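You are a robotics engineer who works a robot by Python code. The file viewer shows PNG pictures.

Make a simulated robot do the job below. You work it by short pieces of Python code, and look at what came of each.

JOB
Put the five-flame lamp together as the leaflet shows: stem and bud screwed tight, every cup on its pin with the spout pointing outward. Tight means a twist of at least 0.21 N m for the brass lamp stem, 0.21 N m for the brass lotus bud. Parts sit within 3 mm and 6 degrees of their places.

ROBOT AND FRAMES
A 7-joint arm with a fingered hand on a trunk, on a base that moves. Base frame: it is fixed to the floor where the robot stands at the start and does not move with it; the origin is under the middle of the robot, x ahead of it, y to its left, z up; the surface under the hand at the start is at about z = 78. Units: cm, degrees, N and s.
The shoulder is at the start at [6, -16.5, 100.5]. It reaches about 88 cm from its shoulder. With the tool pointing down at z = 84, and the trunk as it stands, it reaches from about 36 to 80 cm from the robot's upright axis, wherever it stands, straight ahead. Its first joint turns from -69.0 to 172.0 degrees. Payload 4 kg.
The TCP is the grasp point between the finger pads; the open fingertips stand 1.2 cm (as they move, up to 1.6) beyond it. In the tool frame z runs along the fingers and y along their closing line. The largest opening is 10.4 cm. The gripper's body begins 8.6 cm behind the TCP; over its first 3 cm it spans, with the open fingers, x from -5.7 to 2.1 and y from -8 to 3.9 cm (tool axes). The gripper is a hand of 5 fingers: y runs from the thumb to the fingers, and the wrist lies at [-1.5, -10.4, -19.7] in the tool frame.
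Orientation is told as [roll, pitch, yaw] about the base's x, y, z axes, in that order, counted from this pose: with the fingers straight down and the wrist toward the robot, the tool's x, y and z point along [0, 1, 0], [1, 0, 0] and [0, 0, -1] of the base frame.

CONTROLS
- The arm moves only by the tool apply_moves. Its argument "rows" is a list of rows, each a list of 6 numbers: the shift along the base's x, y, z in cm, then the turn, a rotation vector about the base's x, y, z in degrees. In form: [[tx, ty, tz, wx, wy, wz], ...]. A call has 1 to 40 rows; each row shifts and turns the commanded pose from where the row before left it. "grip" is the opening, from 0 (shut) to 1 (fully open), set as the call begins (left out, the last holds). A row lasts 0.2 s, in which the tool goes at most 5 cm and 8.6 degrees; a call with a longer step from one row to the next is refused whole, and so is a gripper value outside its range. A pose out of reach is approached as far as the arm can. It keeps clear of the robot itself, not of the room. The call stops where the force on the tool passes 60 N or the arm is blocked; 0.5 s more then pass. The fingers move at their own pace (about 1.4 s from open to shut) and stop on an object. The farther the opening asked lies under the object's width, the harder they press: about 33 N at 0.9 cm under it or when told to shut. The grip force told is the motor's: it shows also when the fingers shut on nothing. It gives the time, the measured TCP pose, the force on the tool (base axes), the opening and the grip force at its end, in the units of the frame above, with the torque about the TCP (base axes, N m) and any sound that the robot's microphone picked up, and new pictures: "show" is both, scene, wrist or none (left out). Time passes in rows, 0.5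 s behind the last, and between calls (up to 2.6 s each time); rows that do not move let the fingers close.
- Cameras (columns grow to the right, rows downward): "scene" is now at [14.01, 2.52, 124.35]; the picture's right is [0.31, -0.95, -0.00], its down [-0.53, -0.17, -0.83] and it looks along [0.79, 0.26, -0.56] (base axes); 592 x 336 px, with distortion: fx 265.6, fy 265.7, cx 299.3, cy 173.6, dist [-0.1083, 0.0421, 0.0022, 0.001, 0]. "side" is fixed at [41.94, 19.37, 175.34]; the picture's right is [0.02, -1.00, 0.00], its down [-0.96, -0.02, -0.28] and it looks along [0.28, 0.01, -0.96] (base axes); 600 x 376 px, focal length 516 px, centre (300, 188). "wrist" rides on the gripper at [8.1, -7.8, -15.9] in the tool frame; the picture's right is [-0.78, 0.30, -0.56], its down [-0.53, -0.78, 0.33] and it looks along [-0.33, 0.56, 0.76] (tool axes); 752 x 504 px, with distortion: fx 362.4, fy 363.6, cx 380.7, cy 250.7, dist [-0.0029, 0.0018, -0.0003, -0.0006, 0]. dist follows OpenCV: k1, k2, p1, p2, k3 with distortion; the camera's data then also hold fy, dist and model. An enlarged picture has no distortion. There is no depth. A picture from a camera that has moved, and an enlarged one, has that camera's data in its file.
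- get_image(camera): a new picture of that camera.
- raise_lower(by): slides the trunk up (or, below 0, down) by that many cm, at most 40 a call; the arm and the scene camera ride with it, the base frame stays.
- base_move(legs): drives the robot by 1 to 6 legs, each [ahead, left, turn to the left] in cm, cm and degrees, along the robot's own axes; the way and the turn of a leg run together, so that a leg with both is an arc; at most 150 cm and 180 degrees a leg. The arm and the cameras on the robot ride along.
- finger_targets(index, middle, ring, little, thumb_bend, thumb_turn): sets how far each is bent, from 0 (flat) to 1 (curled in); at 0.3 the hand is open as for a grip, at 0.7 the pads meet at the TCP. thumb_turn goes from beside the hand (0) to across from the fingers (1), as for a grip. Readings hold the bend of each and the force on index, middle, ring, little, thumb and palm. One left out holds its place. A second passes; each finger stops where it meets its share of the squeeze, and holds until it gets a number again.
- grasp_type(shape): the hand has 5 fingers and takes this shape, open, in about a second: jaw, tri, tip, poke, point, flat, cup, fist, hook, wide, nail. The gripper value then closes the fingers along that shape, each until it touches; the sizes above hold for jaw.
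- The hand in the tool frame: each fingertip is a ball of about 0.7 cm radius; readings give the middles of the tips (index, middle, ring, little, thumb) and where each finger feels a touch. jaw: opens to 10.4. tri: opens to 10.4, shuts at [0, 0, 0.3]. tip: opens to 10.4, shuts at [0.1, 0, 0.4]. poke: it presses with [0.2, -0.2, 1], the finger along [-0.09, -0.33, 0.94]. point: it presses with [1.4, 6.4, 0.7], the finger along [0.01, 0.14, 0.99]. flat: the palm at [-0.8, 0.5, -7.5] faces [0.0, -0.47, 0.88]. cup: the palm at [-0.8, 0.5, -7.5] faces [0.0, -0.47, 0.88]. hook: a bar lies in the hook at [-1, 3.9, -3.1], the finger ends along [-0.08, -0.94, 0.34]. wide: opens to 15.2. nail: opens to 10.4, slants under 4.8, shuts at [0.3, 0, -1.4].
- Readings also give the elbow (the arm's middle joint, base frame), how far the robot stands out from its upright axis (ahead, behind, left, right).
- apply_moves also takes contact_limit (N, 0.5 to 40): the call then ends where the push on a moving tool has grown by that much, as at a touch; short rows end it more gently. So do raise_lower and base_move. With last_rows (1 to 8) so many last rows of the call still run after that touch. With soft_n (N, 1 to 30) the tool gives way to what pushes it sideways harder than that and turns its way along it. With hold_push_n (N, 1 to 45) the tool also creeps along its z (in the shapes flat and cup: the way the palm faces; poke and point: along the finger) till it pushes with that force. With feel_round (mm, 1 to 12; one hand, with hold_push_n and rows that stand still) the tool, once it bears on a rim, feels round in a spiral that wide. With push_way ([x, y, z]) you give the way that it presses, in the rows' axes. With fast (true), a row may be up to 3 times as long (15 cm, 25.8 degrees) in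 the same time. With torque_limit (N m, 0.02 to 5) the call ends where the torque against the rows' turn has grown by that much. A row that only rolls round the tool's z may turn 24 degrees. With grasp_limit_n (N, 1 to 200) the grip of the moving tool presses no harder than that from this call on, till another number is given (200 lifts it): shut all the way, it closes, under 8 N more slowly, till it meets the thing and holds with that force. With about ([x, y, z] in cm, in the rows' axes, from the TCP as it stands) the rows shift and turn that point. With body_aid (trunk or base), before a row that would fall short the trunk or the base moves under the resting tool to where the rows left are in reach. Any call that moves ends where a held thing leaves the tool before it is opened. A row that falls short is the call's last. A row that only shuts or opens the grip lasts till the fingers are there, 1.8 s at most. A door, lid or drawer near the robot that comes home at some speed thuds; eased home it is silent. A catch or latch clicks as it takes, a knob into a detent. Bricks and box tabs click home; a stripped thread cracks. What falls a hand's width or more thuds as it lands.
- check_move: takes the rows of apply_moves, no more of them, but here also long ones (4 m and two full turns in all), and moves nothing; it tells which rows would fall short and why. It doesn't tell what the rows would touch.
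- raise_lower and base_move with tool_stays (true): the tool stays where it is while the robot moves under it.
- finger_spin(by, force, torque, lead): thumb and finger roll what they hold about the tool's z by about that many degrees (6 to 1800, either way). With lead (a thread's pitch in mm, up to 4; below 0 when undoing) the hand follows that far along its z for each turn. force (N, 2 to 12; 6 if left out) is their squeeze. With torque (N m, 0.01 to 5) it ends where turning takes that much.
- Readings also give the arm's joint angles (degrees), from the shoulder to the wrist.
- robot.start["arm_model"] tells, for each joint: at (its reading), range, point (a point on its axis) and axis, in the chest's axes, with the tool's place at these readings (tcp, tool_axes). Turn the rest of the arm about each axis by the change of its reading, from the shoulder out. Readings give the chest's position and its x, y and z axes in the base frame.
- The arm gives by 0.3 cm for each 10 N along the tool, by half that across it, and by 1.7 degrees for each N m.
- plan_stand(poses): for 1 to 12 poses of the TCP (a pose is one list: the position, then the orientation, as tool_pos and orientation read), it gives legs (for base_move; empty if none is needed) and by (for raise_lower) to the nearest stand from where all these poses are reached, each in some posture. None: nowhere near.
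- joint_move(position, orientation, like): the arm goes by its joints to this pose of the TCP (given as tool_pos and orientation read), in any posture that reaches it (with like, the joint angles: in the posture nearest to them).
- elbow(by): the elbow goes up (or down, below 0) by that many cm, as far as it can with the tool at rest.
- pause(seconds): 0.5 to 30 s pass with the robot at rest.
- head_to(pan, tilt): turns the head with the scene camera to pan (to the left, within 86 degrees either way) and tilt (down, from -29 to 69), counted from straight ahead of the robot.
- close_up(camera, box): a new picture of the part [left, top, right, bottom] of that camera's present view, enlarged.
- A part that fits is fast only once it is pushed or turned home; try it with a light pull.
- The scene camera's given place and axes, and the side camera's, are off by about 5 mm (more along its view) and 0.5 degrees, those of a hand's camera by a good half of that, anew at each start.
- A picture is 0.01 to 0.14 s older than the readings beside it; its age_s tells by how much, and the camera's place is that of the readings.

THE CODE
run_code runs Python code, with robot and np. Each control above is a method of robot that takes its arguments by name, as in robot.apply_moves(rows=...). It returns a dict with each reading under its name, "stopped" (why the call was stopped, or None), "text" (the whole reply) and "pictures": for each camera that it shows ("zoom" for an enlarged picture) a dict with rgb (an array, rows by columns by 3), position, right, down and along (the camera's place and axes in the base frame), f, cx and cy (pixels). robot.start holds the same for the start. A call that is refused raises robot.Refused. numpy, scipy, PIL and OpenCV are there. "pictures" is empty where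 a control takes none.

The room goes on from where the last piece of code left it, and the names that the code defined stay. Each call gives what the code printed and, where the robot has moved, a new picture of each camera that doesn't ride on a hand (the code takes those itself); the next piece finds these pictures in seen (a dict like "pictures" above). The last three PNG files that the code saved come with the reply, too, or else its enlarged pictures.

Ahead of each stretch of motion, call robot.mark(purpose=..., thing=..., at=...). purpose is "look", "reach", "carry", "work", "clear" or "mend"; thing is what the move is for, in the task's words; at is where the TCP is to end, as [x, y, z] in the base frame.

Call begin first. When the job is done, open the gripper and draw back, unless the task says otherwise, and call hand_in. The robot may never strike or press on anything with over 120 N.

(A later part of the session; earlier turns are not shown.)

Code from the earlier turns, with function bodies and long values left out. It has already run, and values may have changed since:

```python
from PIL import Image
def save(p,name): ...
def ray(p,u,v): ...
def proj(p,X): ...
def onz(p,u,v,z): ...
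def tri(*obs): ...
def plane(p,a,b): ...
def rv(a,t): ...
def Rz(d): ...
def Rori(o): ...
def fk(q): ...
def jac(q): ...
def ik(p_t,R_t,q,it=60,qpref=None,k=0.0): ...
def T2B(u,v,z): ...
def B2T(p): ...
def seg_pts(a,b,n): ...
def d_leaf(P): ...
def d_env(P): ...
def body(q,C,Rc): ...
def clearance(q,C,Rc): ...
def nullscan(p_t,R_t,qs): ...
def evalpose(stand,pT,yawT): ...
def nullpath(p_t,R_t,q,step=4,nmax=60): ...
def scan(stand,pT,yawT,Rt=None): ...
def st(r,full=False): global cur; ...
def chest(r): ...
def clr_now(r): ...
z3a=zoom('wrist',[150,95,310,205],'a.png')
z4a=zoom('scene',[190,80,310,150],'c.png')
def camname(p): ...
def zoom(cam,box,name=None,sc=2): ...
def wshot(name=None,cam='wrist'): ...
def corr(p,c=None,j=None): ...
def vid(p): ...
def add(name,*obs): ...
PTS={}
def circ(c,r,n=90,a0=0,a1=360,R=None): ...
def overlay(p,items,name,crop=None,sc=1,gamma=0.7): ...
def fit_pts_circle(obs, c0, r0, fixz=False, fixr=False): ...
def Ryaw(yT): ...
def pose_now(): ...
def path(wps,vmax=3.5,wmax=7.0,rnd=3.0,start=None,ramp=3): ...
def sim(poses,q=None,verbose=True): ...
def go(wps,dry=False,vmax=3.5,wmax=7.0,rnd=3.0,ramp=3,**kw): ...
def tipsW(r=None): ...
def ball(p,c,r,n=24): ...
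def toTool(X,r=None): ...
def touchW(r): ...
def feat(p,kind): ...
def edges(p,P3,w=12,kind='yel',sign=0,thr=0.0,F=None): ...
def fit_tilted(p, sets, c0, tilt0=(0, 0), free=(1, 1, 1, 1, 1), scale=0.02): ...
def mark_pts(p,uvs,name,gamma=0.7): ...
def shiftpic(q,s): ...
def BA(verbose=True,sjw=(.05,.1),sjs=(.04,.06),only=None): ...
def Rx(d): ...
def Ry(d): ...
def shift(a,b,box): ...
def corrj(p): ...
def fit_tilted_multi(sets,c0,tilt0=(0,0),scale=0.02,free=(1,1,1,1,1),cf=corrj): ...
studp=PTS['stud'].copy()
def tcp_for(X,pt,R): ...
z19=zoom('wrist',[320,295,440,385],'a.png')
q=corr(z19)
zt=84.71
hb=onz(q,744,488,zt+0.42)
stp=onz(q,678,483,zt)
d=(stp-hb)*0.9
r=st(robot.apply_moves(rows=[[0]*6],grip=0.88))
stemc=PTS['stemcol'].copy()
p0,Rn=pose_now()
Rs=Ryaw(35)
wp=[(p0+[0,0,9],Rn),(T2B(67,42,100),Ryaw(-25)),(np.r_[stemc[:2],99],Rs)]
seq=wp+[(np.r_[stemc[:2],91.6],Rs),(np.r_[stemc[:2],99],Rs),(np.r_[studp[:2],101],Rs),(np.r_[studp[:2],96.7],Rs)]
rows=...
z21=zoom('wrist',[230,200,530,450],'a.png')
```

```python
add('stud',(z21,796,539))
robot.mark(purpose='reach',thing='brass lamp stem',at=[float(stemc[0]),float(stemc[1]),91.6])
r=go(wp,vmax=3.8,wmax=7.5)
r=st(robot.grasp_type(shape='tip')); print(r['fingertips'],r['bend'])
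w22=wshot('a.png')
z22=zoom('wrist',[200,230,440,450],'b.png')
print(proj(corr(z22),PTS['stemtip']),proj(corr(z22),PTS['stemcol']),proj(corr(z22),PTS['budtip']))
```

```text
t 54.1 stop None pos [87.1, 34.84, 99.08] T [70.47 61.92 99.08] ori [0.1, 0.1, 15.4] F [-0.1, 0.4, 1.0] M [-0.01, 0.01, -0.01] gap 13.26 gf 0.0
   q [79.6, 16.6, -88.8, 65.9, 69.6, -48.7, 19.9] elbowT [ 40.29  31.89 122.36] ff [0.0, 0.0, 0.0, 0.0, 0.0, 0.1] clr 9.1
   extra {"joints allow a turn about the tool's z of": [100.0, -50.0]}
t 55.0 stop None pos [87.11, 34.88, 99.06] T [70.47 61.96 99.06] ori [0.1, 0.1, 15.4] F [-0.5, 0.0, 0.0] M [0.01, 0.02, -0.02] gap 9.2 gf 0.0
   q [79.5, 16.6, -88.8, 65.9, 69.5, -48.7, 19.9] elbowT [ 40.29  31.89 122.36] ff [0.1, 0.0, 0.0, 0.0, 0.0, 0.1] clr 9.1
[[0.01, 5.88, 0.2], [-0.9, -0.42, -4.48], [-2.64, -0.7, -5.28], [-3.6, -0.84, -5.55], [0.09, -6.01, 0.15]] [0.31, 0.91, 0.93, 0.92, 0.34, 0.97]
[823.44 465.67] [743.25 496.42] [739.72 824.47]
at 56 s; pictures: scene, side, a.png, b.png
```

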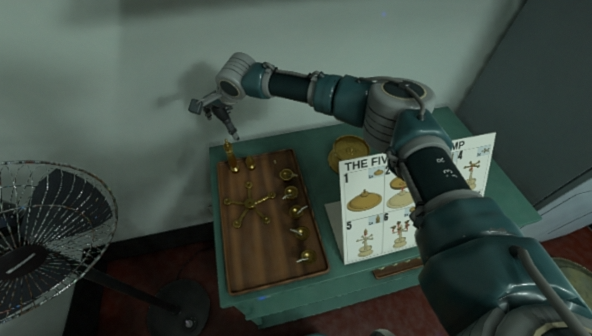

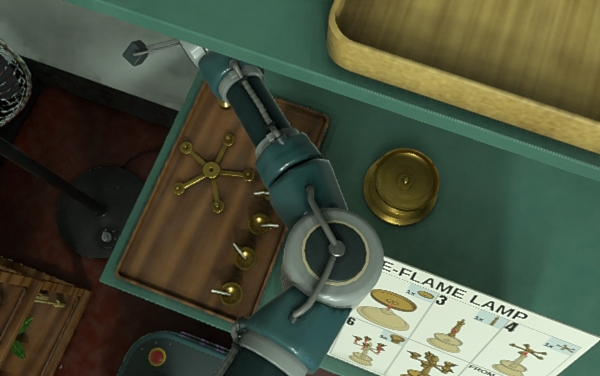

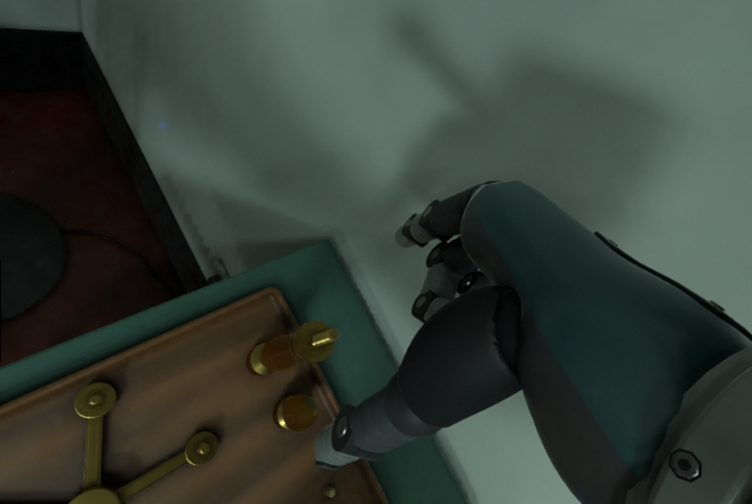

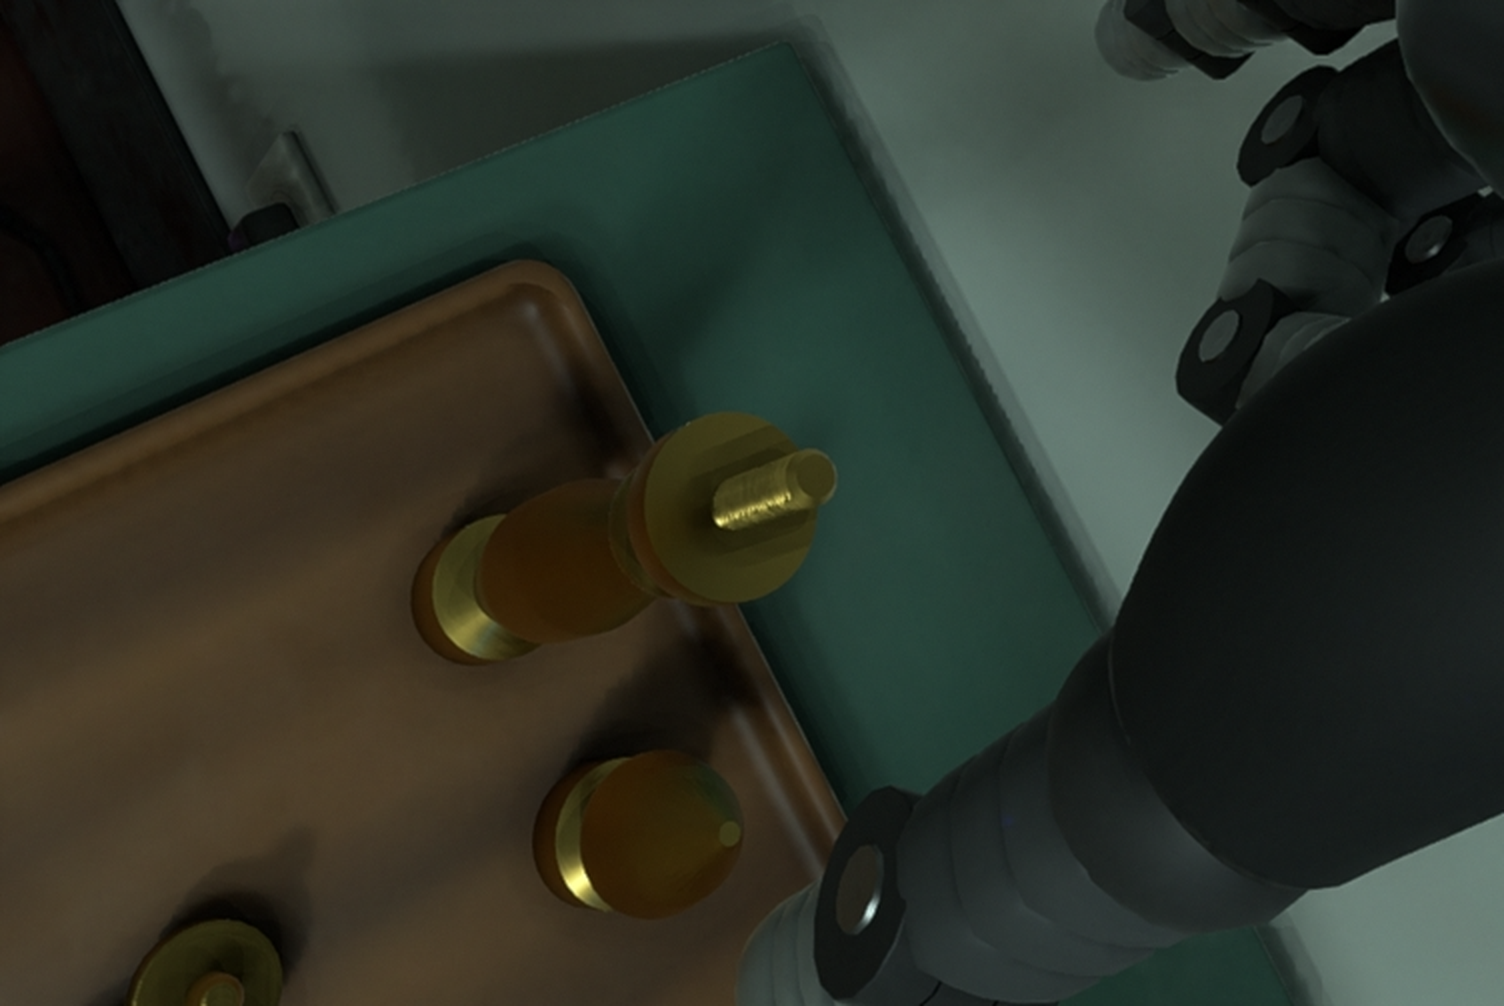

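```python
add('stemtip',(z22,814,477)); add('stemcol',(z22,731,507)); add('budtip',(z22,729,833))
z22b=zoom('wrist',[40,360,240,500],None); 
z22d=zoom('side',[375,155,435,205],'c.png')
add('pd',(z22,217,1001)) if False else None
BA(only=('stud','footcol','stemtip','stemcol','budtip','hub'))
def on_tool_plane(p,u,v,axis,val):
    o,d=ray(corr(p),u,v); R=Rori(p['_to']); o=(o-p['_tp'])@R; d=d@R; return o+d*(val-o[axis])/d[axis]
print('middle DIP',on_tool_plane(z22,1218,336,0,-0.15),'PIP',on_tool_plane(z22,1283,120,0,-0.1))
c=PTS['stemcol']
prof=[(0,1.35),(-0.5,1.35),(-1.4,0.8),(-1.9,1.1),(-2.6,0.75),(-7.3,1.4),(-10.3,0.85),(-10.9,1.35),(-12.45,1.35)]
im=overlay(z4a,[circ(c+[0,0,dz],r_,40) for dz,r_ in prof],None,crop=(120,40,480,560)); Image.fromarray(im).resize((900,1300),Image.BICUBIC).save('a.png')
im=overlay(z3a,[circ(c+[0,0,dz],r_,40) for dz,r_ in prof],'b.png',crop=(380,80,1000,1000))
```

```text
wrist [-0.18 -0.05  0.44  0.13 -0.   -0.02] +- [0.06 0.07 0.08 0.13 0.1  0.09]
scene [ 0.16 -0.22 -0.73  0.13  0.12 -0.05] +- [0.17 0.21 0.13 0.16 0.13 0.11]
side [-0.02  0.04  0.1  -0.22  0.18 -0.04] +- [0.25 0.26 0.15 0.16 0.15 0.11]
stand0 [0.12 0.05 0.08] cost 26.2 n 169
  budtip [85.31 29.8  85.14] T [70.47 56.56 85.14] +- [0.08 0.07 0.14] res [0.3, 1.3, 1.0, 0.2, 0.7]
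 footcol [69.85  0.05 83.14] T [65.82 23.36 83.14] +- [0.07 0.07 0.11] res [0.8, 0.3, 0.4, 0.2, 0.6, 0.0]
     hub [72.52 36.8  80.31] T [56.07 58.9  80.31] +- [0.06 0.06 0.1 ] res [0.7, 0.6, 0.7, 0.7, 0.2]
 stemcol [87.08 34.92 91.23] T [70.43 61.98 91.23] +- [0.09 0.07 0.14] res [1.1, 0.4, 0.1, 1.0]
 stemtip [87.12 34.92 93.83] T [70.46 62.   93.83] +- [0.09 0.07 0.13] res [0.9, 0.4, 0.7, 0.4, 1.3, 1.0]
    stud [69.88  0.06 84.64] T [65.85 23.38 84.64] +- [0.07 0.07 0.11] res [0.9, 1.2, 0.4, 2.1, 1.2, 1.0, 0.8, 0.7]
tool res [-0.62 -0.42 -0.11 -0.48 -0.02 -1.21 -0.06 -1.07  0.09 -0.52  0.28 -0.33]
jit [0.07 0.04 0.06 0.07 0.12 0.04]
middle DIP [-0.15  0.15 -3.07] PIP [-0.1   2.8  -3.27]
at 58 s; pictures: c.png, a.png, b.png
```

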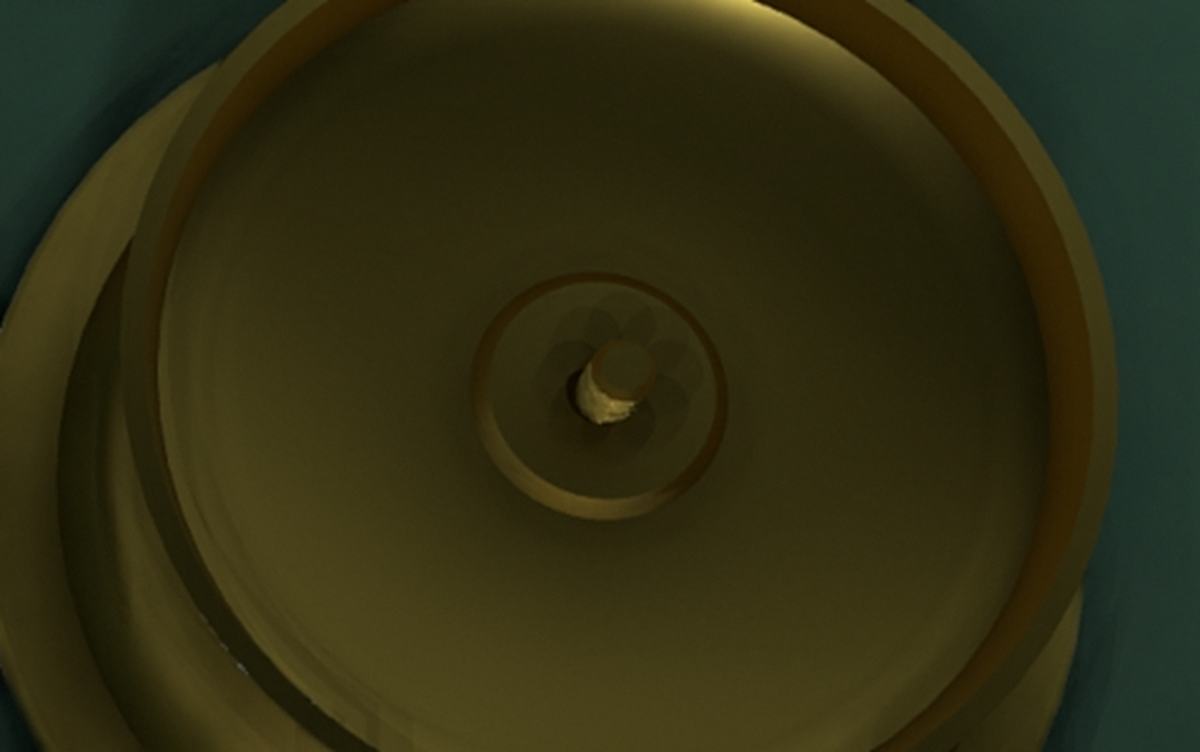

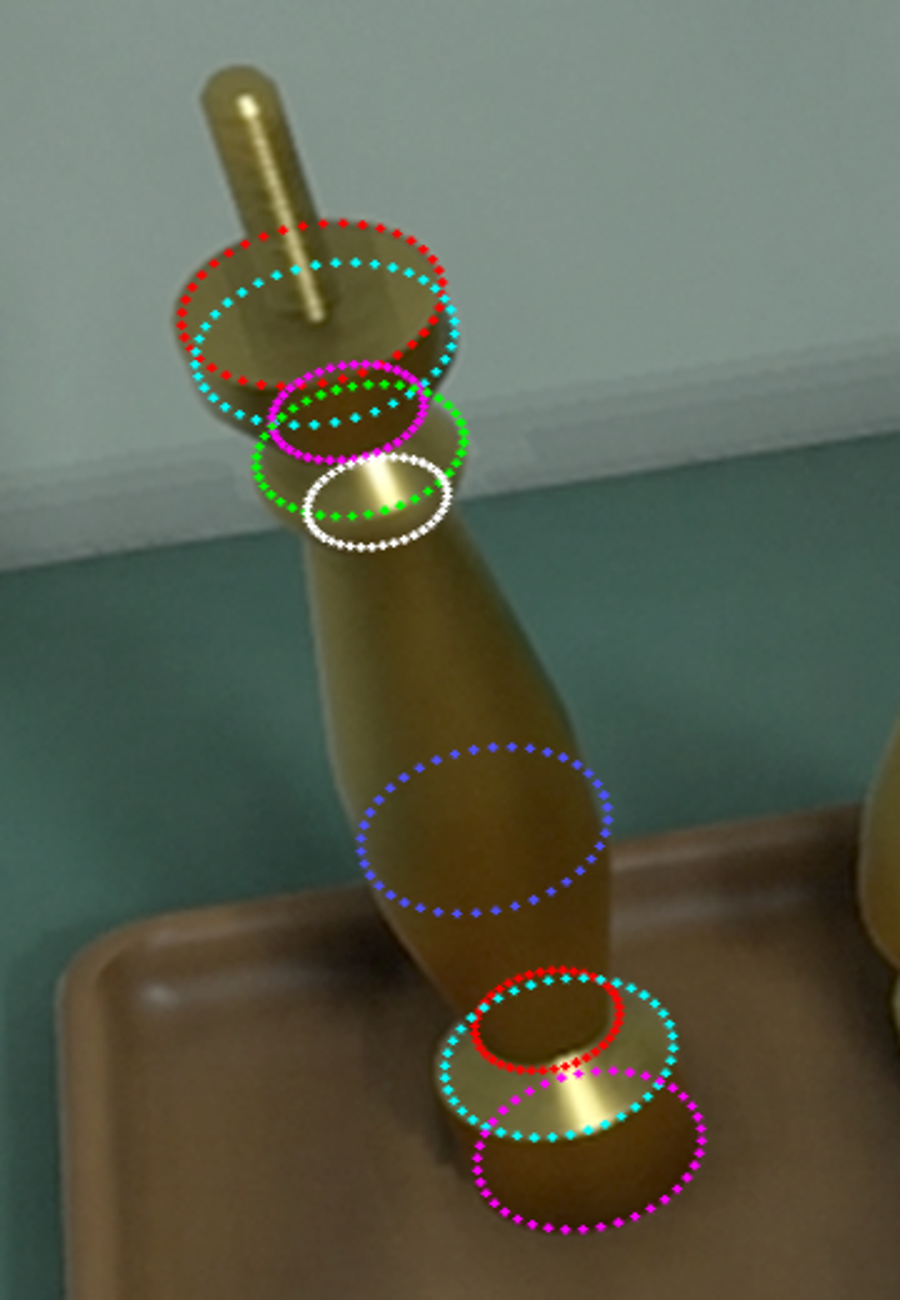

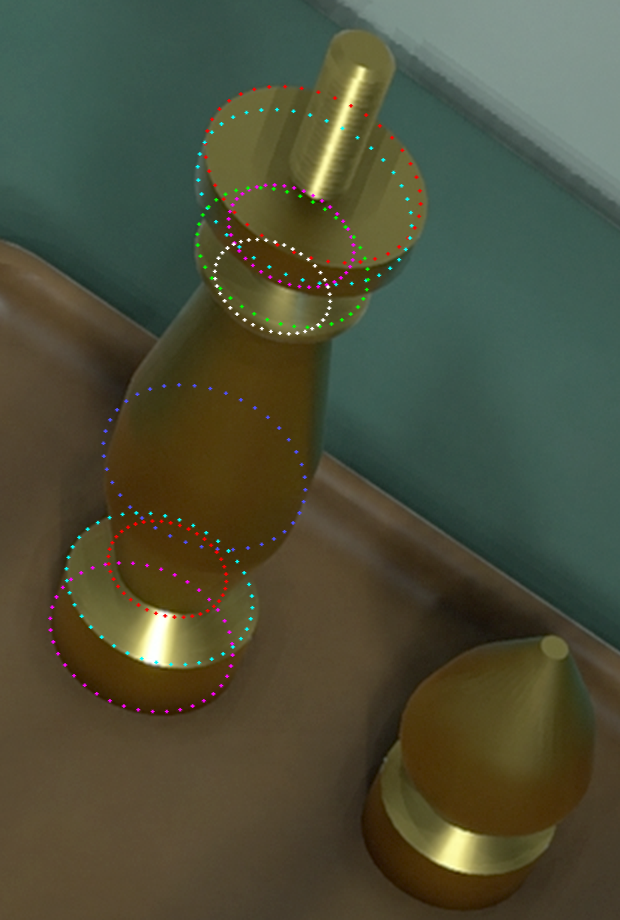

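```python
stemc=onz(corr(z22),731,507,PTS['stemcol'][2]); print(stemc,PTS['stemcol'])
stemc=(stemc+PTS['stemcol'])/2
tg=stemc-Rs@np.array([0.1,0,0]); tg[2]=91.75
r=go([(tg,Rs)],vmax=1.6,grip=0.38)
print(r['fingertips'],tipsW()[[0,4]],tg)
z23=zoom('wrist',[290,220,490,400],'a.png')
z23s=zoom('scene',[195,105,275,180],'b.png')
```

```text
[86.99 34.96 91.23] [87.08 34.92 91.23]
t 61.8 stop None pos [87.09, 34.9, 91.67] T [70.44 61.97 91.67] ori [0.1, 0.1, 15.4] F [-0.3, 1.0, 0.0] M [0.01, 0.0, -0.01] gap 3.82 gf 0.0
   q [73.4, 14.2, -90.9, 59.8, 67.1, -41.8, 18.2] elbowT [ 39.46  33.39 118.73] ff [0.1, 0.0, 0.0, 0.0, 0.0, 0.0] clr 7.6
   extra {"joints allow a turn about the tool's z of": [90.0, -40.0]}
[[0.17, 2.59, 0.4], [-0.82, -0.37, -4.67], [-2.46, -0.67, -5.49], [-3.64, -0.81, -6.19], [0.02, -2.89, 0.34]] [[89.54 35.75 91.27]
 [84.3  34.15 91.34]] [87.06 34.84 91.75]
at 62 s; pictures: scene, side, a.png, b.png
```

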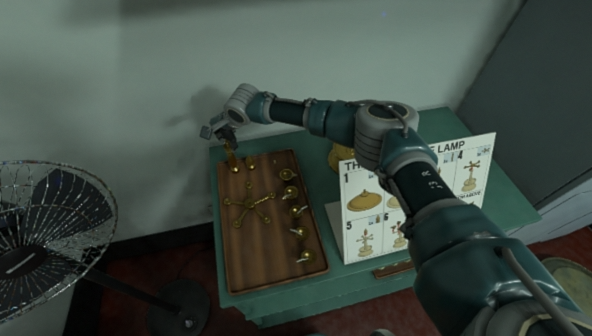

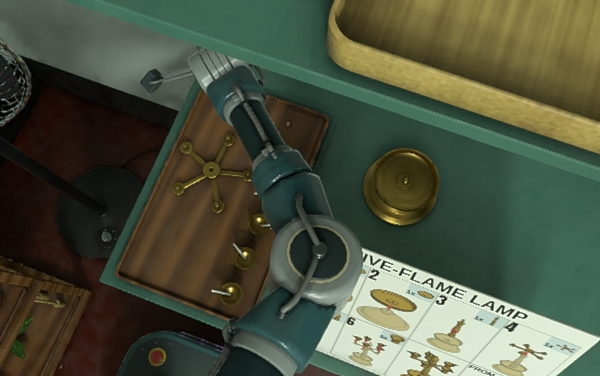

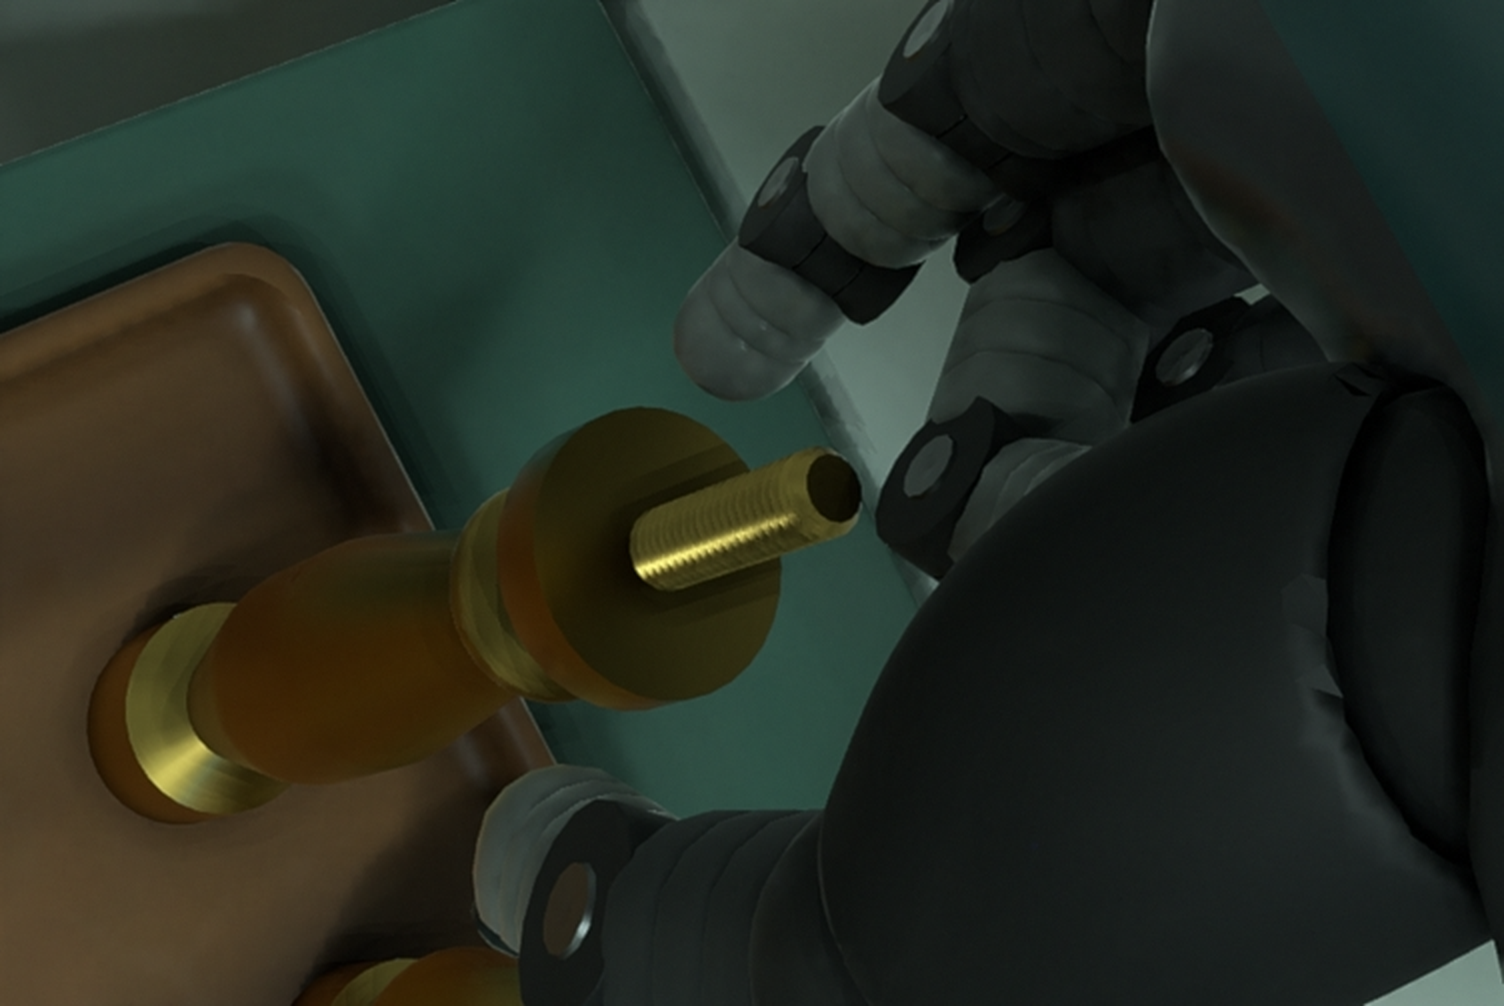

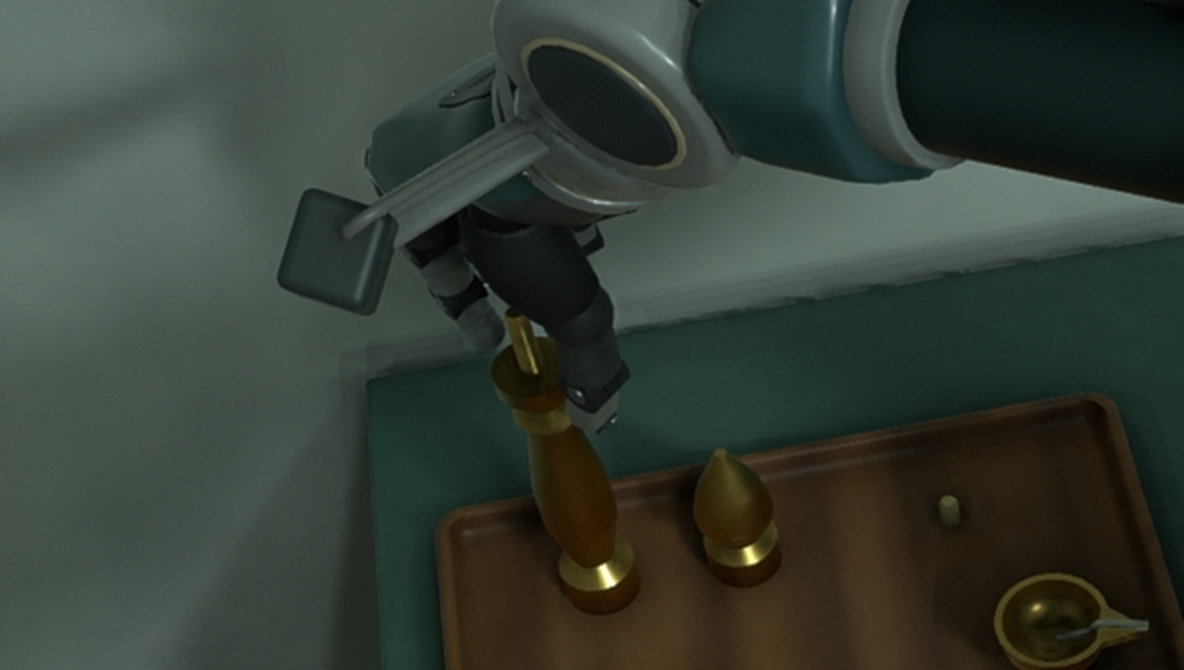

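```python
a,e=tri((corr(z23),834,487),(corr(z23s),514,313)); print('tip',a,e,toTool(a),PTS['stemtip'])
a,e=tri((corr(z23),657,553),(corr(z23s),530,367)); print('col',a,e,toTool(a),PTS['stemcol'])
a,e=tri((corr(z23),737,339),(corr(z23s),484,330)); print('index',a,e,toTool(a))
for x_ in (-0.3,-0.1): print('DIP',on_tool_plane(z23,928,466,0,x_),'corner',on_tool_plane(z23,877,512,0,x_))
print('bud',proj(corr(z23s),PTS['budtip']))
```

```text
tip [87.42 34.93 93.57] [0.02, 0.02] [-0.06  0.32 -1.9 ] [87.12 34.92 93.83]
col [87.11 35.06 91.24] [0.04, 0.04] [0.15 0.06 0.43] [87.08 34.92 91.23]
index [89.46 35.69 91.32] [0.04, 0.04] [0.13 2.5  0.35]
DIP [-0.3   0.43 -2.82] corner [-0.3   0.12 -2.26]
DIP [-0.1   0.23 -3.12] corner [-0.1  -0.07 -2.57]
bud [720.63 452.4 ]
at 62 s; pictures: none, as the robot has not moved
```

```python
r=st(robot.apply_moves(rows=[[0,0,-0.35,0,0,0]]+[[0]*6]*4,grip=0.0,grasp_limit_n=14))
print(r['fingertips'],tipsW()[[0,4]])
z24=zoom('wrist',[290,220,490,400],'a.png')
```

```text
t 63.2 stop None pos [87.13, 34.85, 91.2] T [70.5  61.94 91.2 ] ori [0.1, 0.0, 15.4] F [0.3, -0.2, -0.1] M [0.04, -0.06, -0.02] gap 2.04 gf 14.1
   q [73.1, 14.0, -90.9, 59.4, 67.0, -41.4, 18.0] elbowT [ 39.64  33.11 118.62] ff [14.1, 0.0, 0.1, 0.1, 13.4, 0.0] clr 7.4
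   extra {'mean force': [0.08, 0.13, 0.07], 'touch': [[-0.02, 1.32, 0.46], None, None, None, [-0.03, -1.48, 0.36]], "joints allow a turn about the tool's z of": [90.0, -40.0]}
[[0.02, 1.63, 0.33], [-0.78, -0.37, -5.26], [-2.52, -0.76, -5.96], [-3.62, -0.86, -6.55], [-0.03, -1.95, 0.27]] [[88.7  35.3  90.87]
 [85.26 34.3  90.93]]
at 63 s; pictures: scene, side, a.png
```

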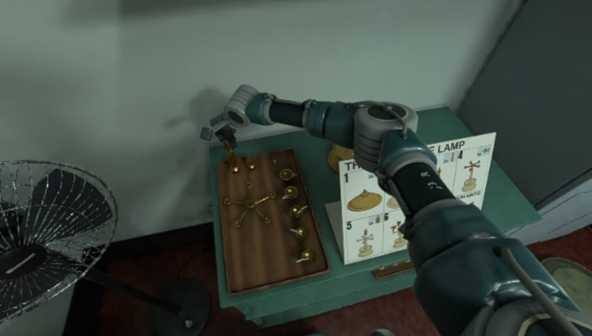

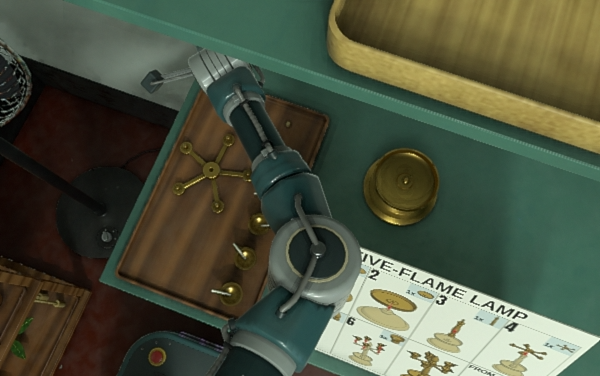

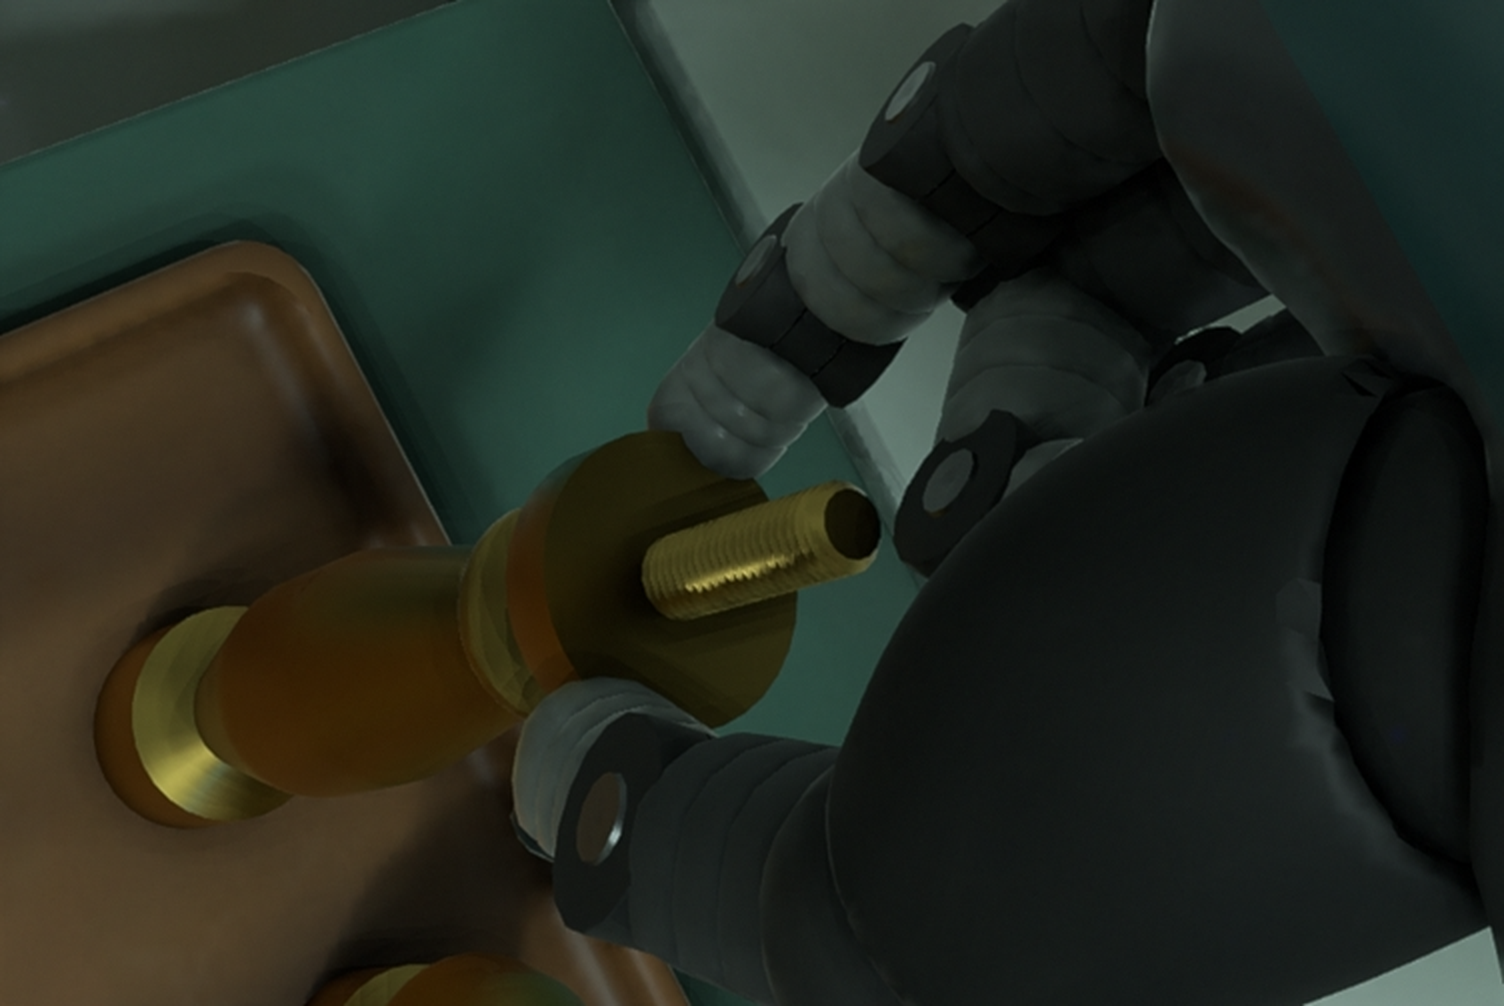

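```python
robot.mark(purpose='carry',thing='brass lamp stem onto the foot',at=[69.9,0.0,97.0])
r=st(robot.apply_moves(rows=[[0,0,d,0,0,0] for d in (0.3,0.6,0.7,0.7,0.5)]))
print(r['fingertips'])
z25=zoom('wrist',[290,220,490,400],'a.png')
z25s=zoom('scene',[195,105,275,180],'b.png')
```

```text
t 64.6 stop None pos [87.18, 34.78, 94.14] T [70.57 61.89 94.14] ori [0.0, 0.1, 15.5] F [-0.9, 0.7, -3.1] M [-0.01, 0.0, 0.01] gap 1.89 gf 14.2
   q [76.1, 15.3, -91.2, 62.6, 68.2, -43.8, 19.5] elbowT [ 39.95  32.75 120.16] ff [13.2, 0.0, 0.0, 0.0, 13.1, 0.0] clr 9.1
   extra {'touch': [[0.24, 1.17, 0.49], None, None, None, [0.11, -1.47, 0.32]], "joints allow a turn about the tool's z of": [90.0, -50.0]}
[[0.17, 1.71, 0.41], [-0.78, -0.2, -5.91], [-2.53, -0.47, -6.51], [-3.72, -0.54, -7.11], [0.14, -1.97, 0.25]]
at 65 s; pictures: scene, side, a.png, b.png
```

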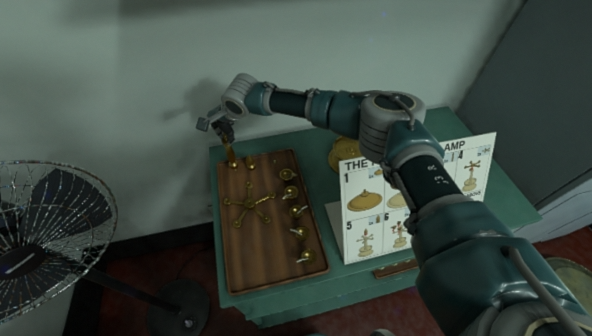

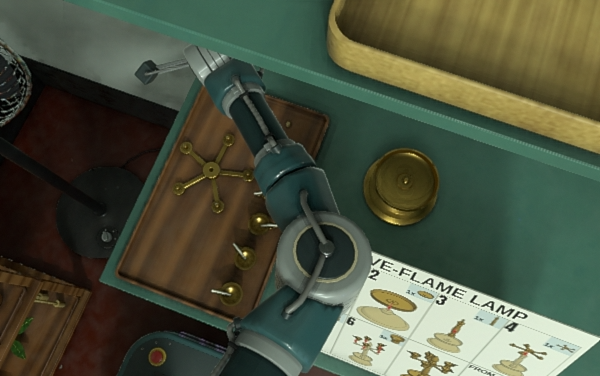

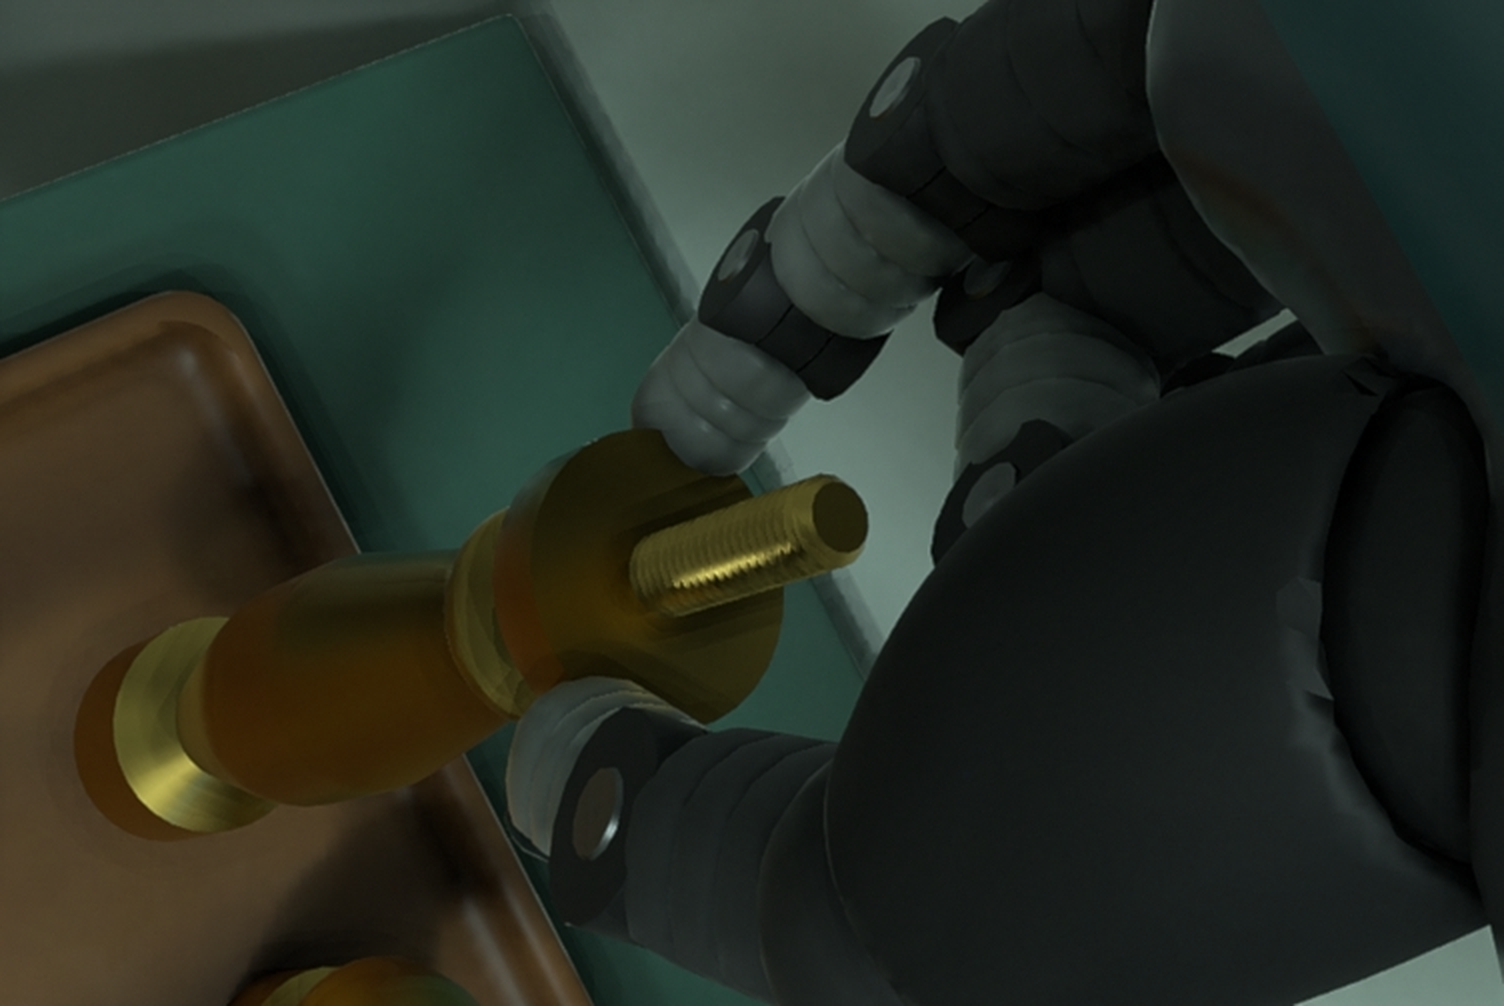

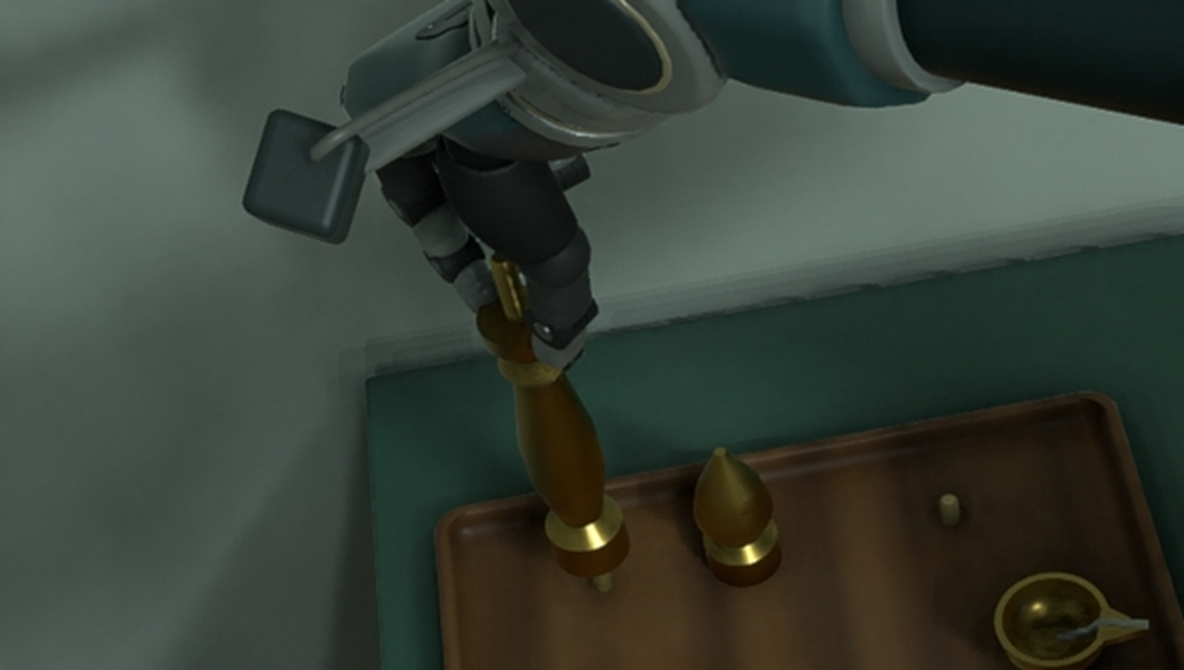

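```python
studp=PTS['stud'].copy()
p0,Rn=pose_now(); tg=studp-Rs@np.array([0.2,-0.1,0]); tg[2]=98.1
wp=[(np.r_[p0[:2],100.5],Rs),(np.r_[tg[:2],100.5],Rs),(tg,Rs)]
r=go(wp,vmax=2.8,rnd=2.5,ramp=4)
z26=zoom('wrist',[260,250,450,420],'a.png')
z26s=zoom('scene',[315,115,385,175],'b.png')
z26d=zoom('side',[360,130,460,220],'c.png')
```

```text
t 69.4 stop None pos [69.91, 0.17, 97.96] T [65.84 23.5  97.96] ori [0.2, 0.0, 15.5] F [0.2, 0.6, -4.7] M [0.0, 0.01, -0.01] gap 1.9 gf 14.3
   q [72.7, 58.3, -80.8, 70.8, 101.3, -48.3, -30.6] elbowT [ 26.68  11.65 122.83] ff [12.9, 0.0, 0.0, 0.0, 13.0, 0.0] clr 9.5
   extra {'touch': [[0.16, 1.35, 0.52], None, None, None, [0.11, -1.51, 0.26]], "joints allow a turn about the tool's z of": [170.0, -50.0]}
at 69 s; pictures: scene, side, a.png, b.png, c.png
```

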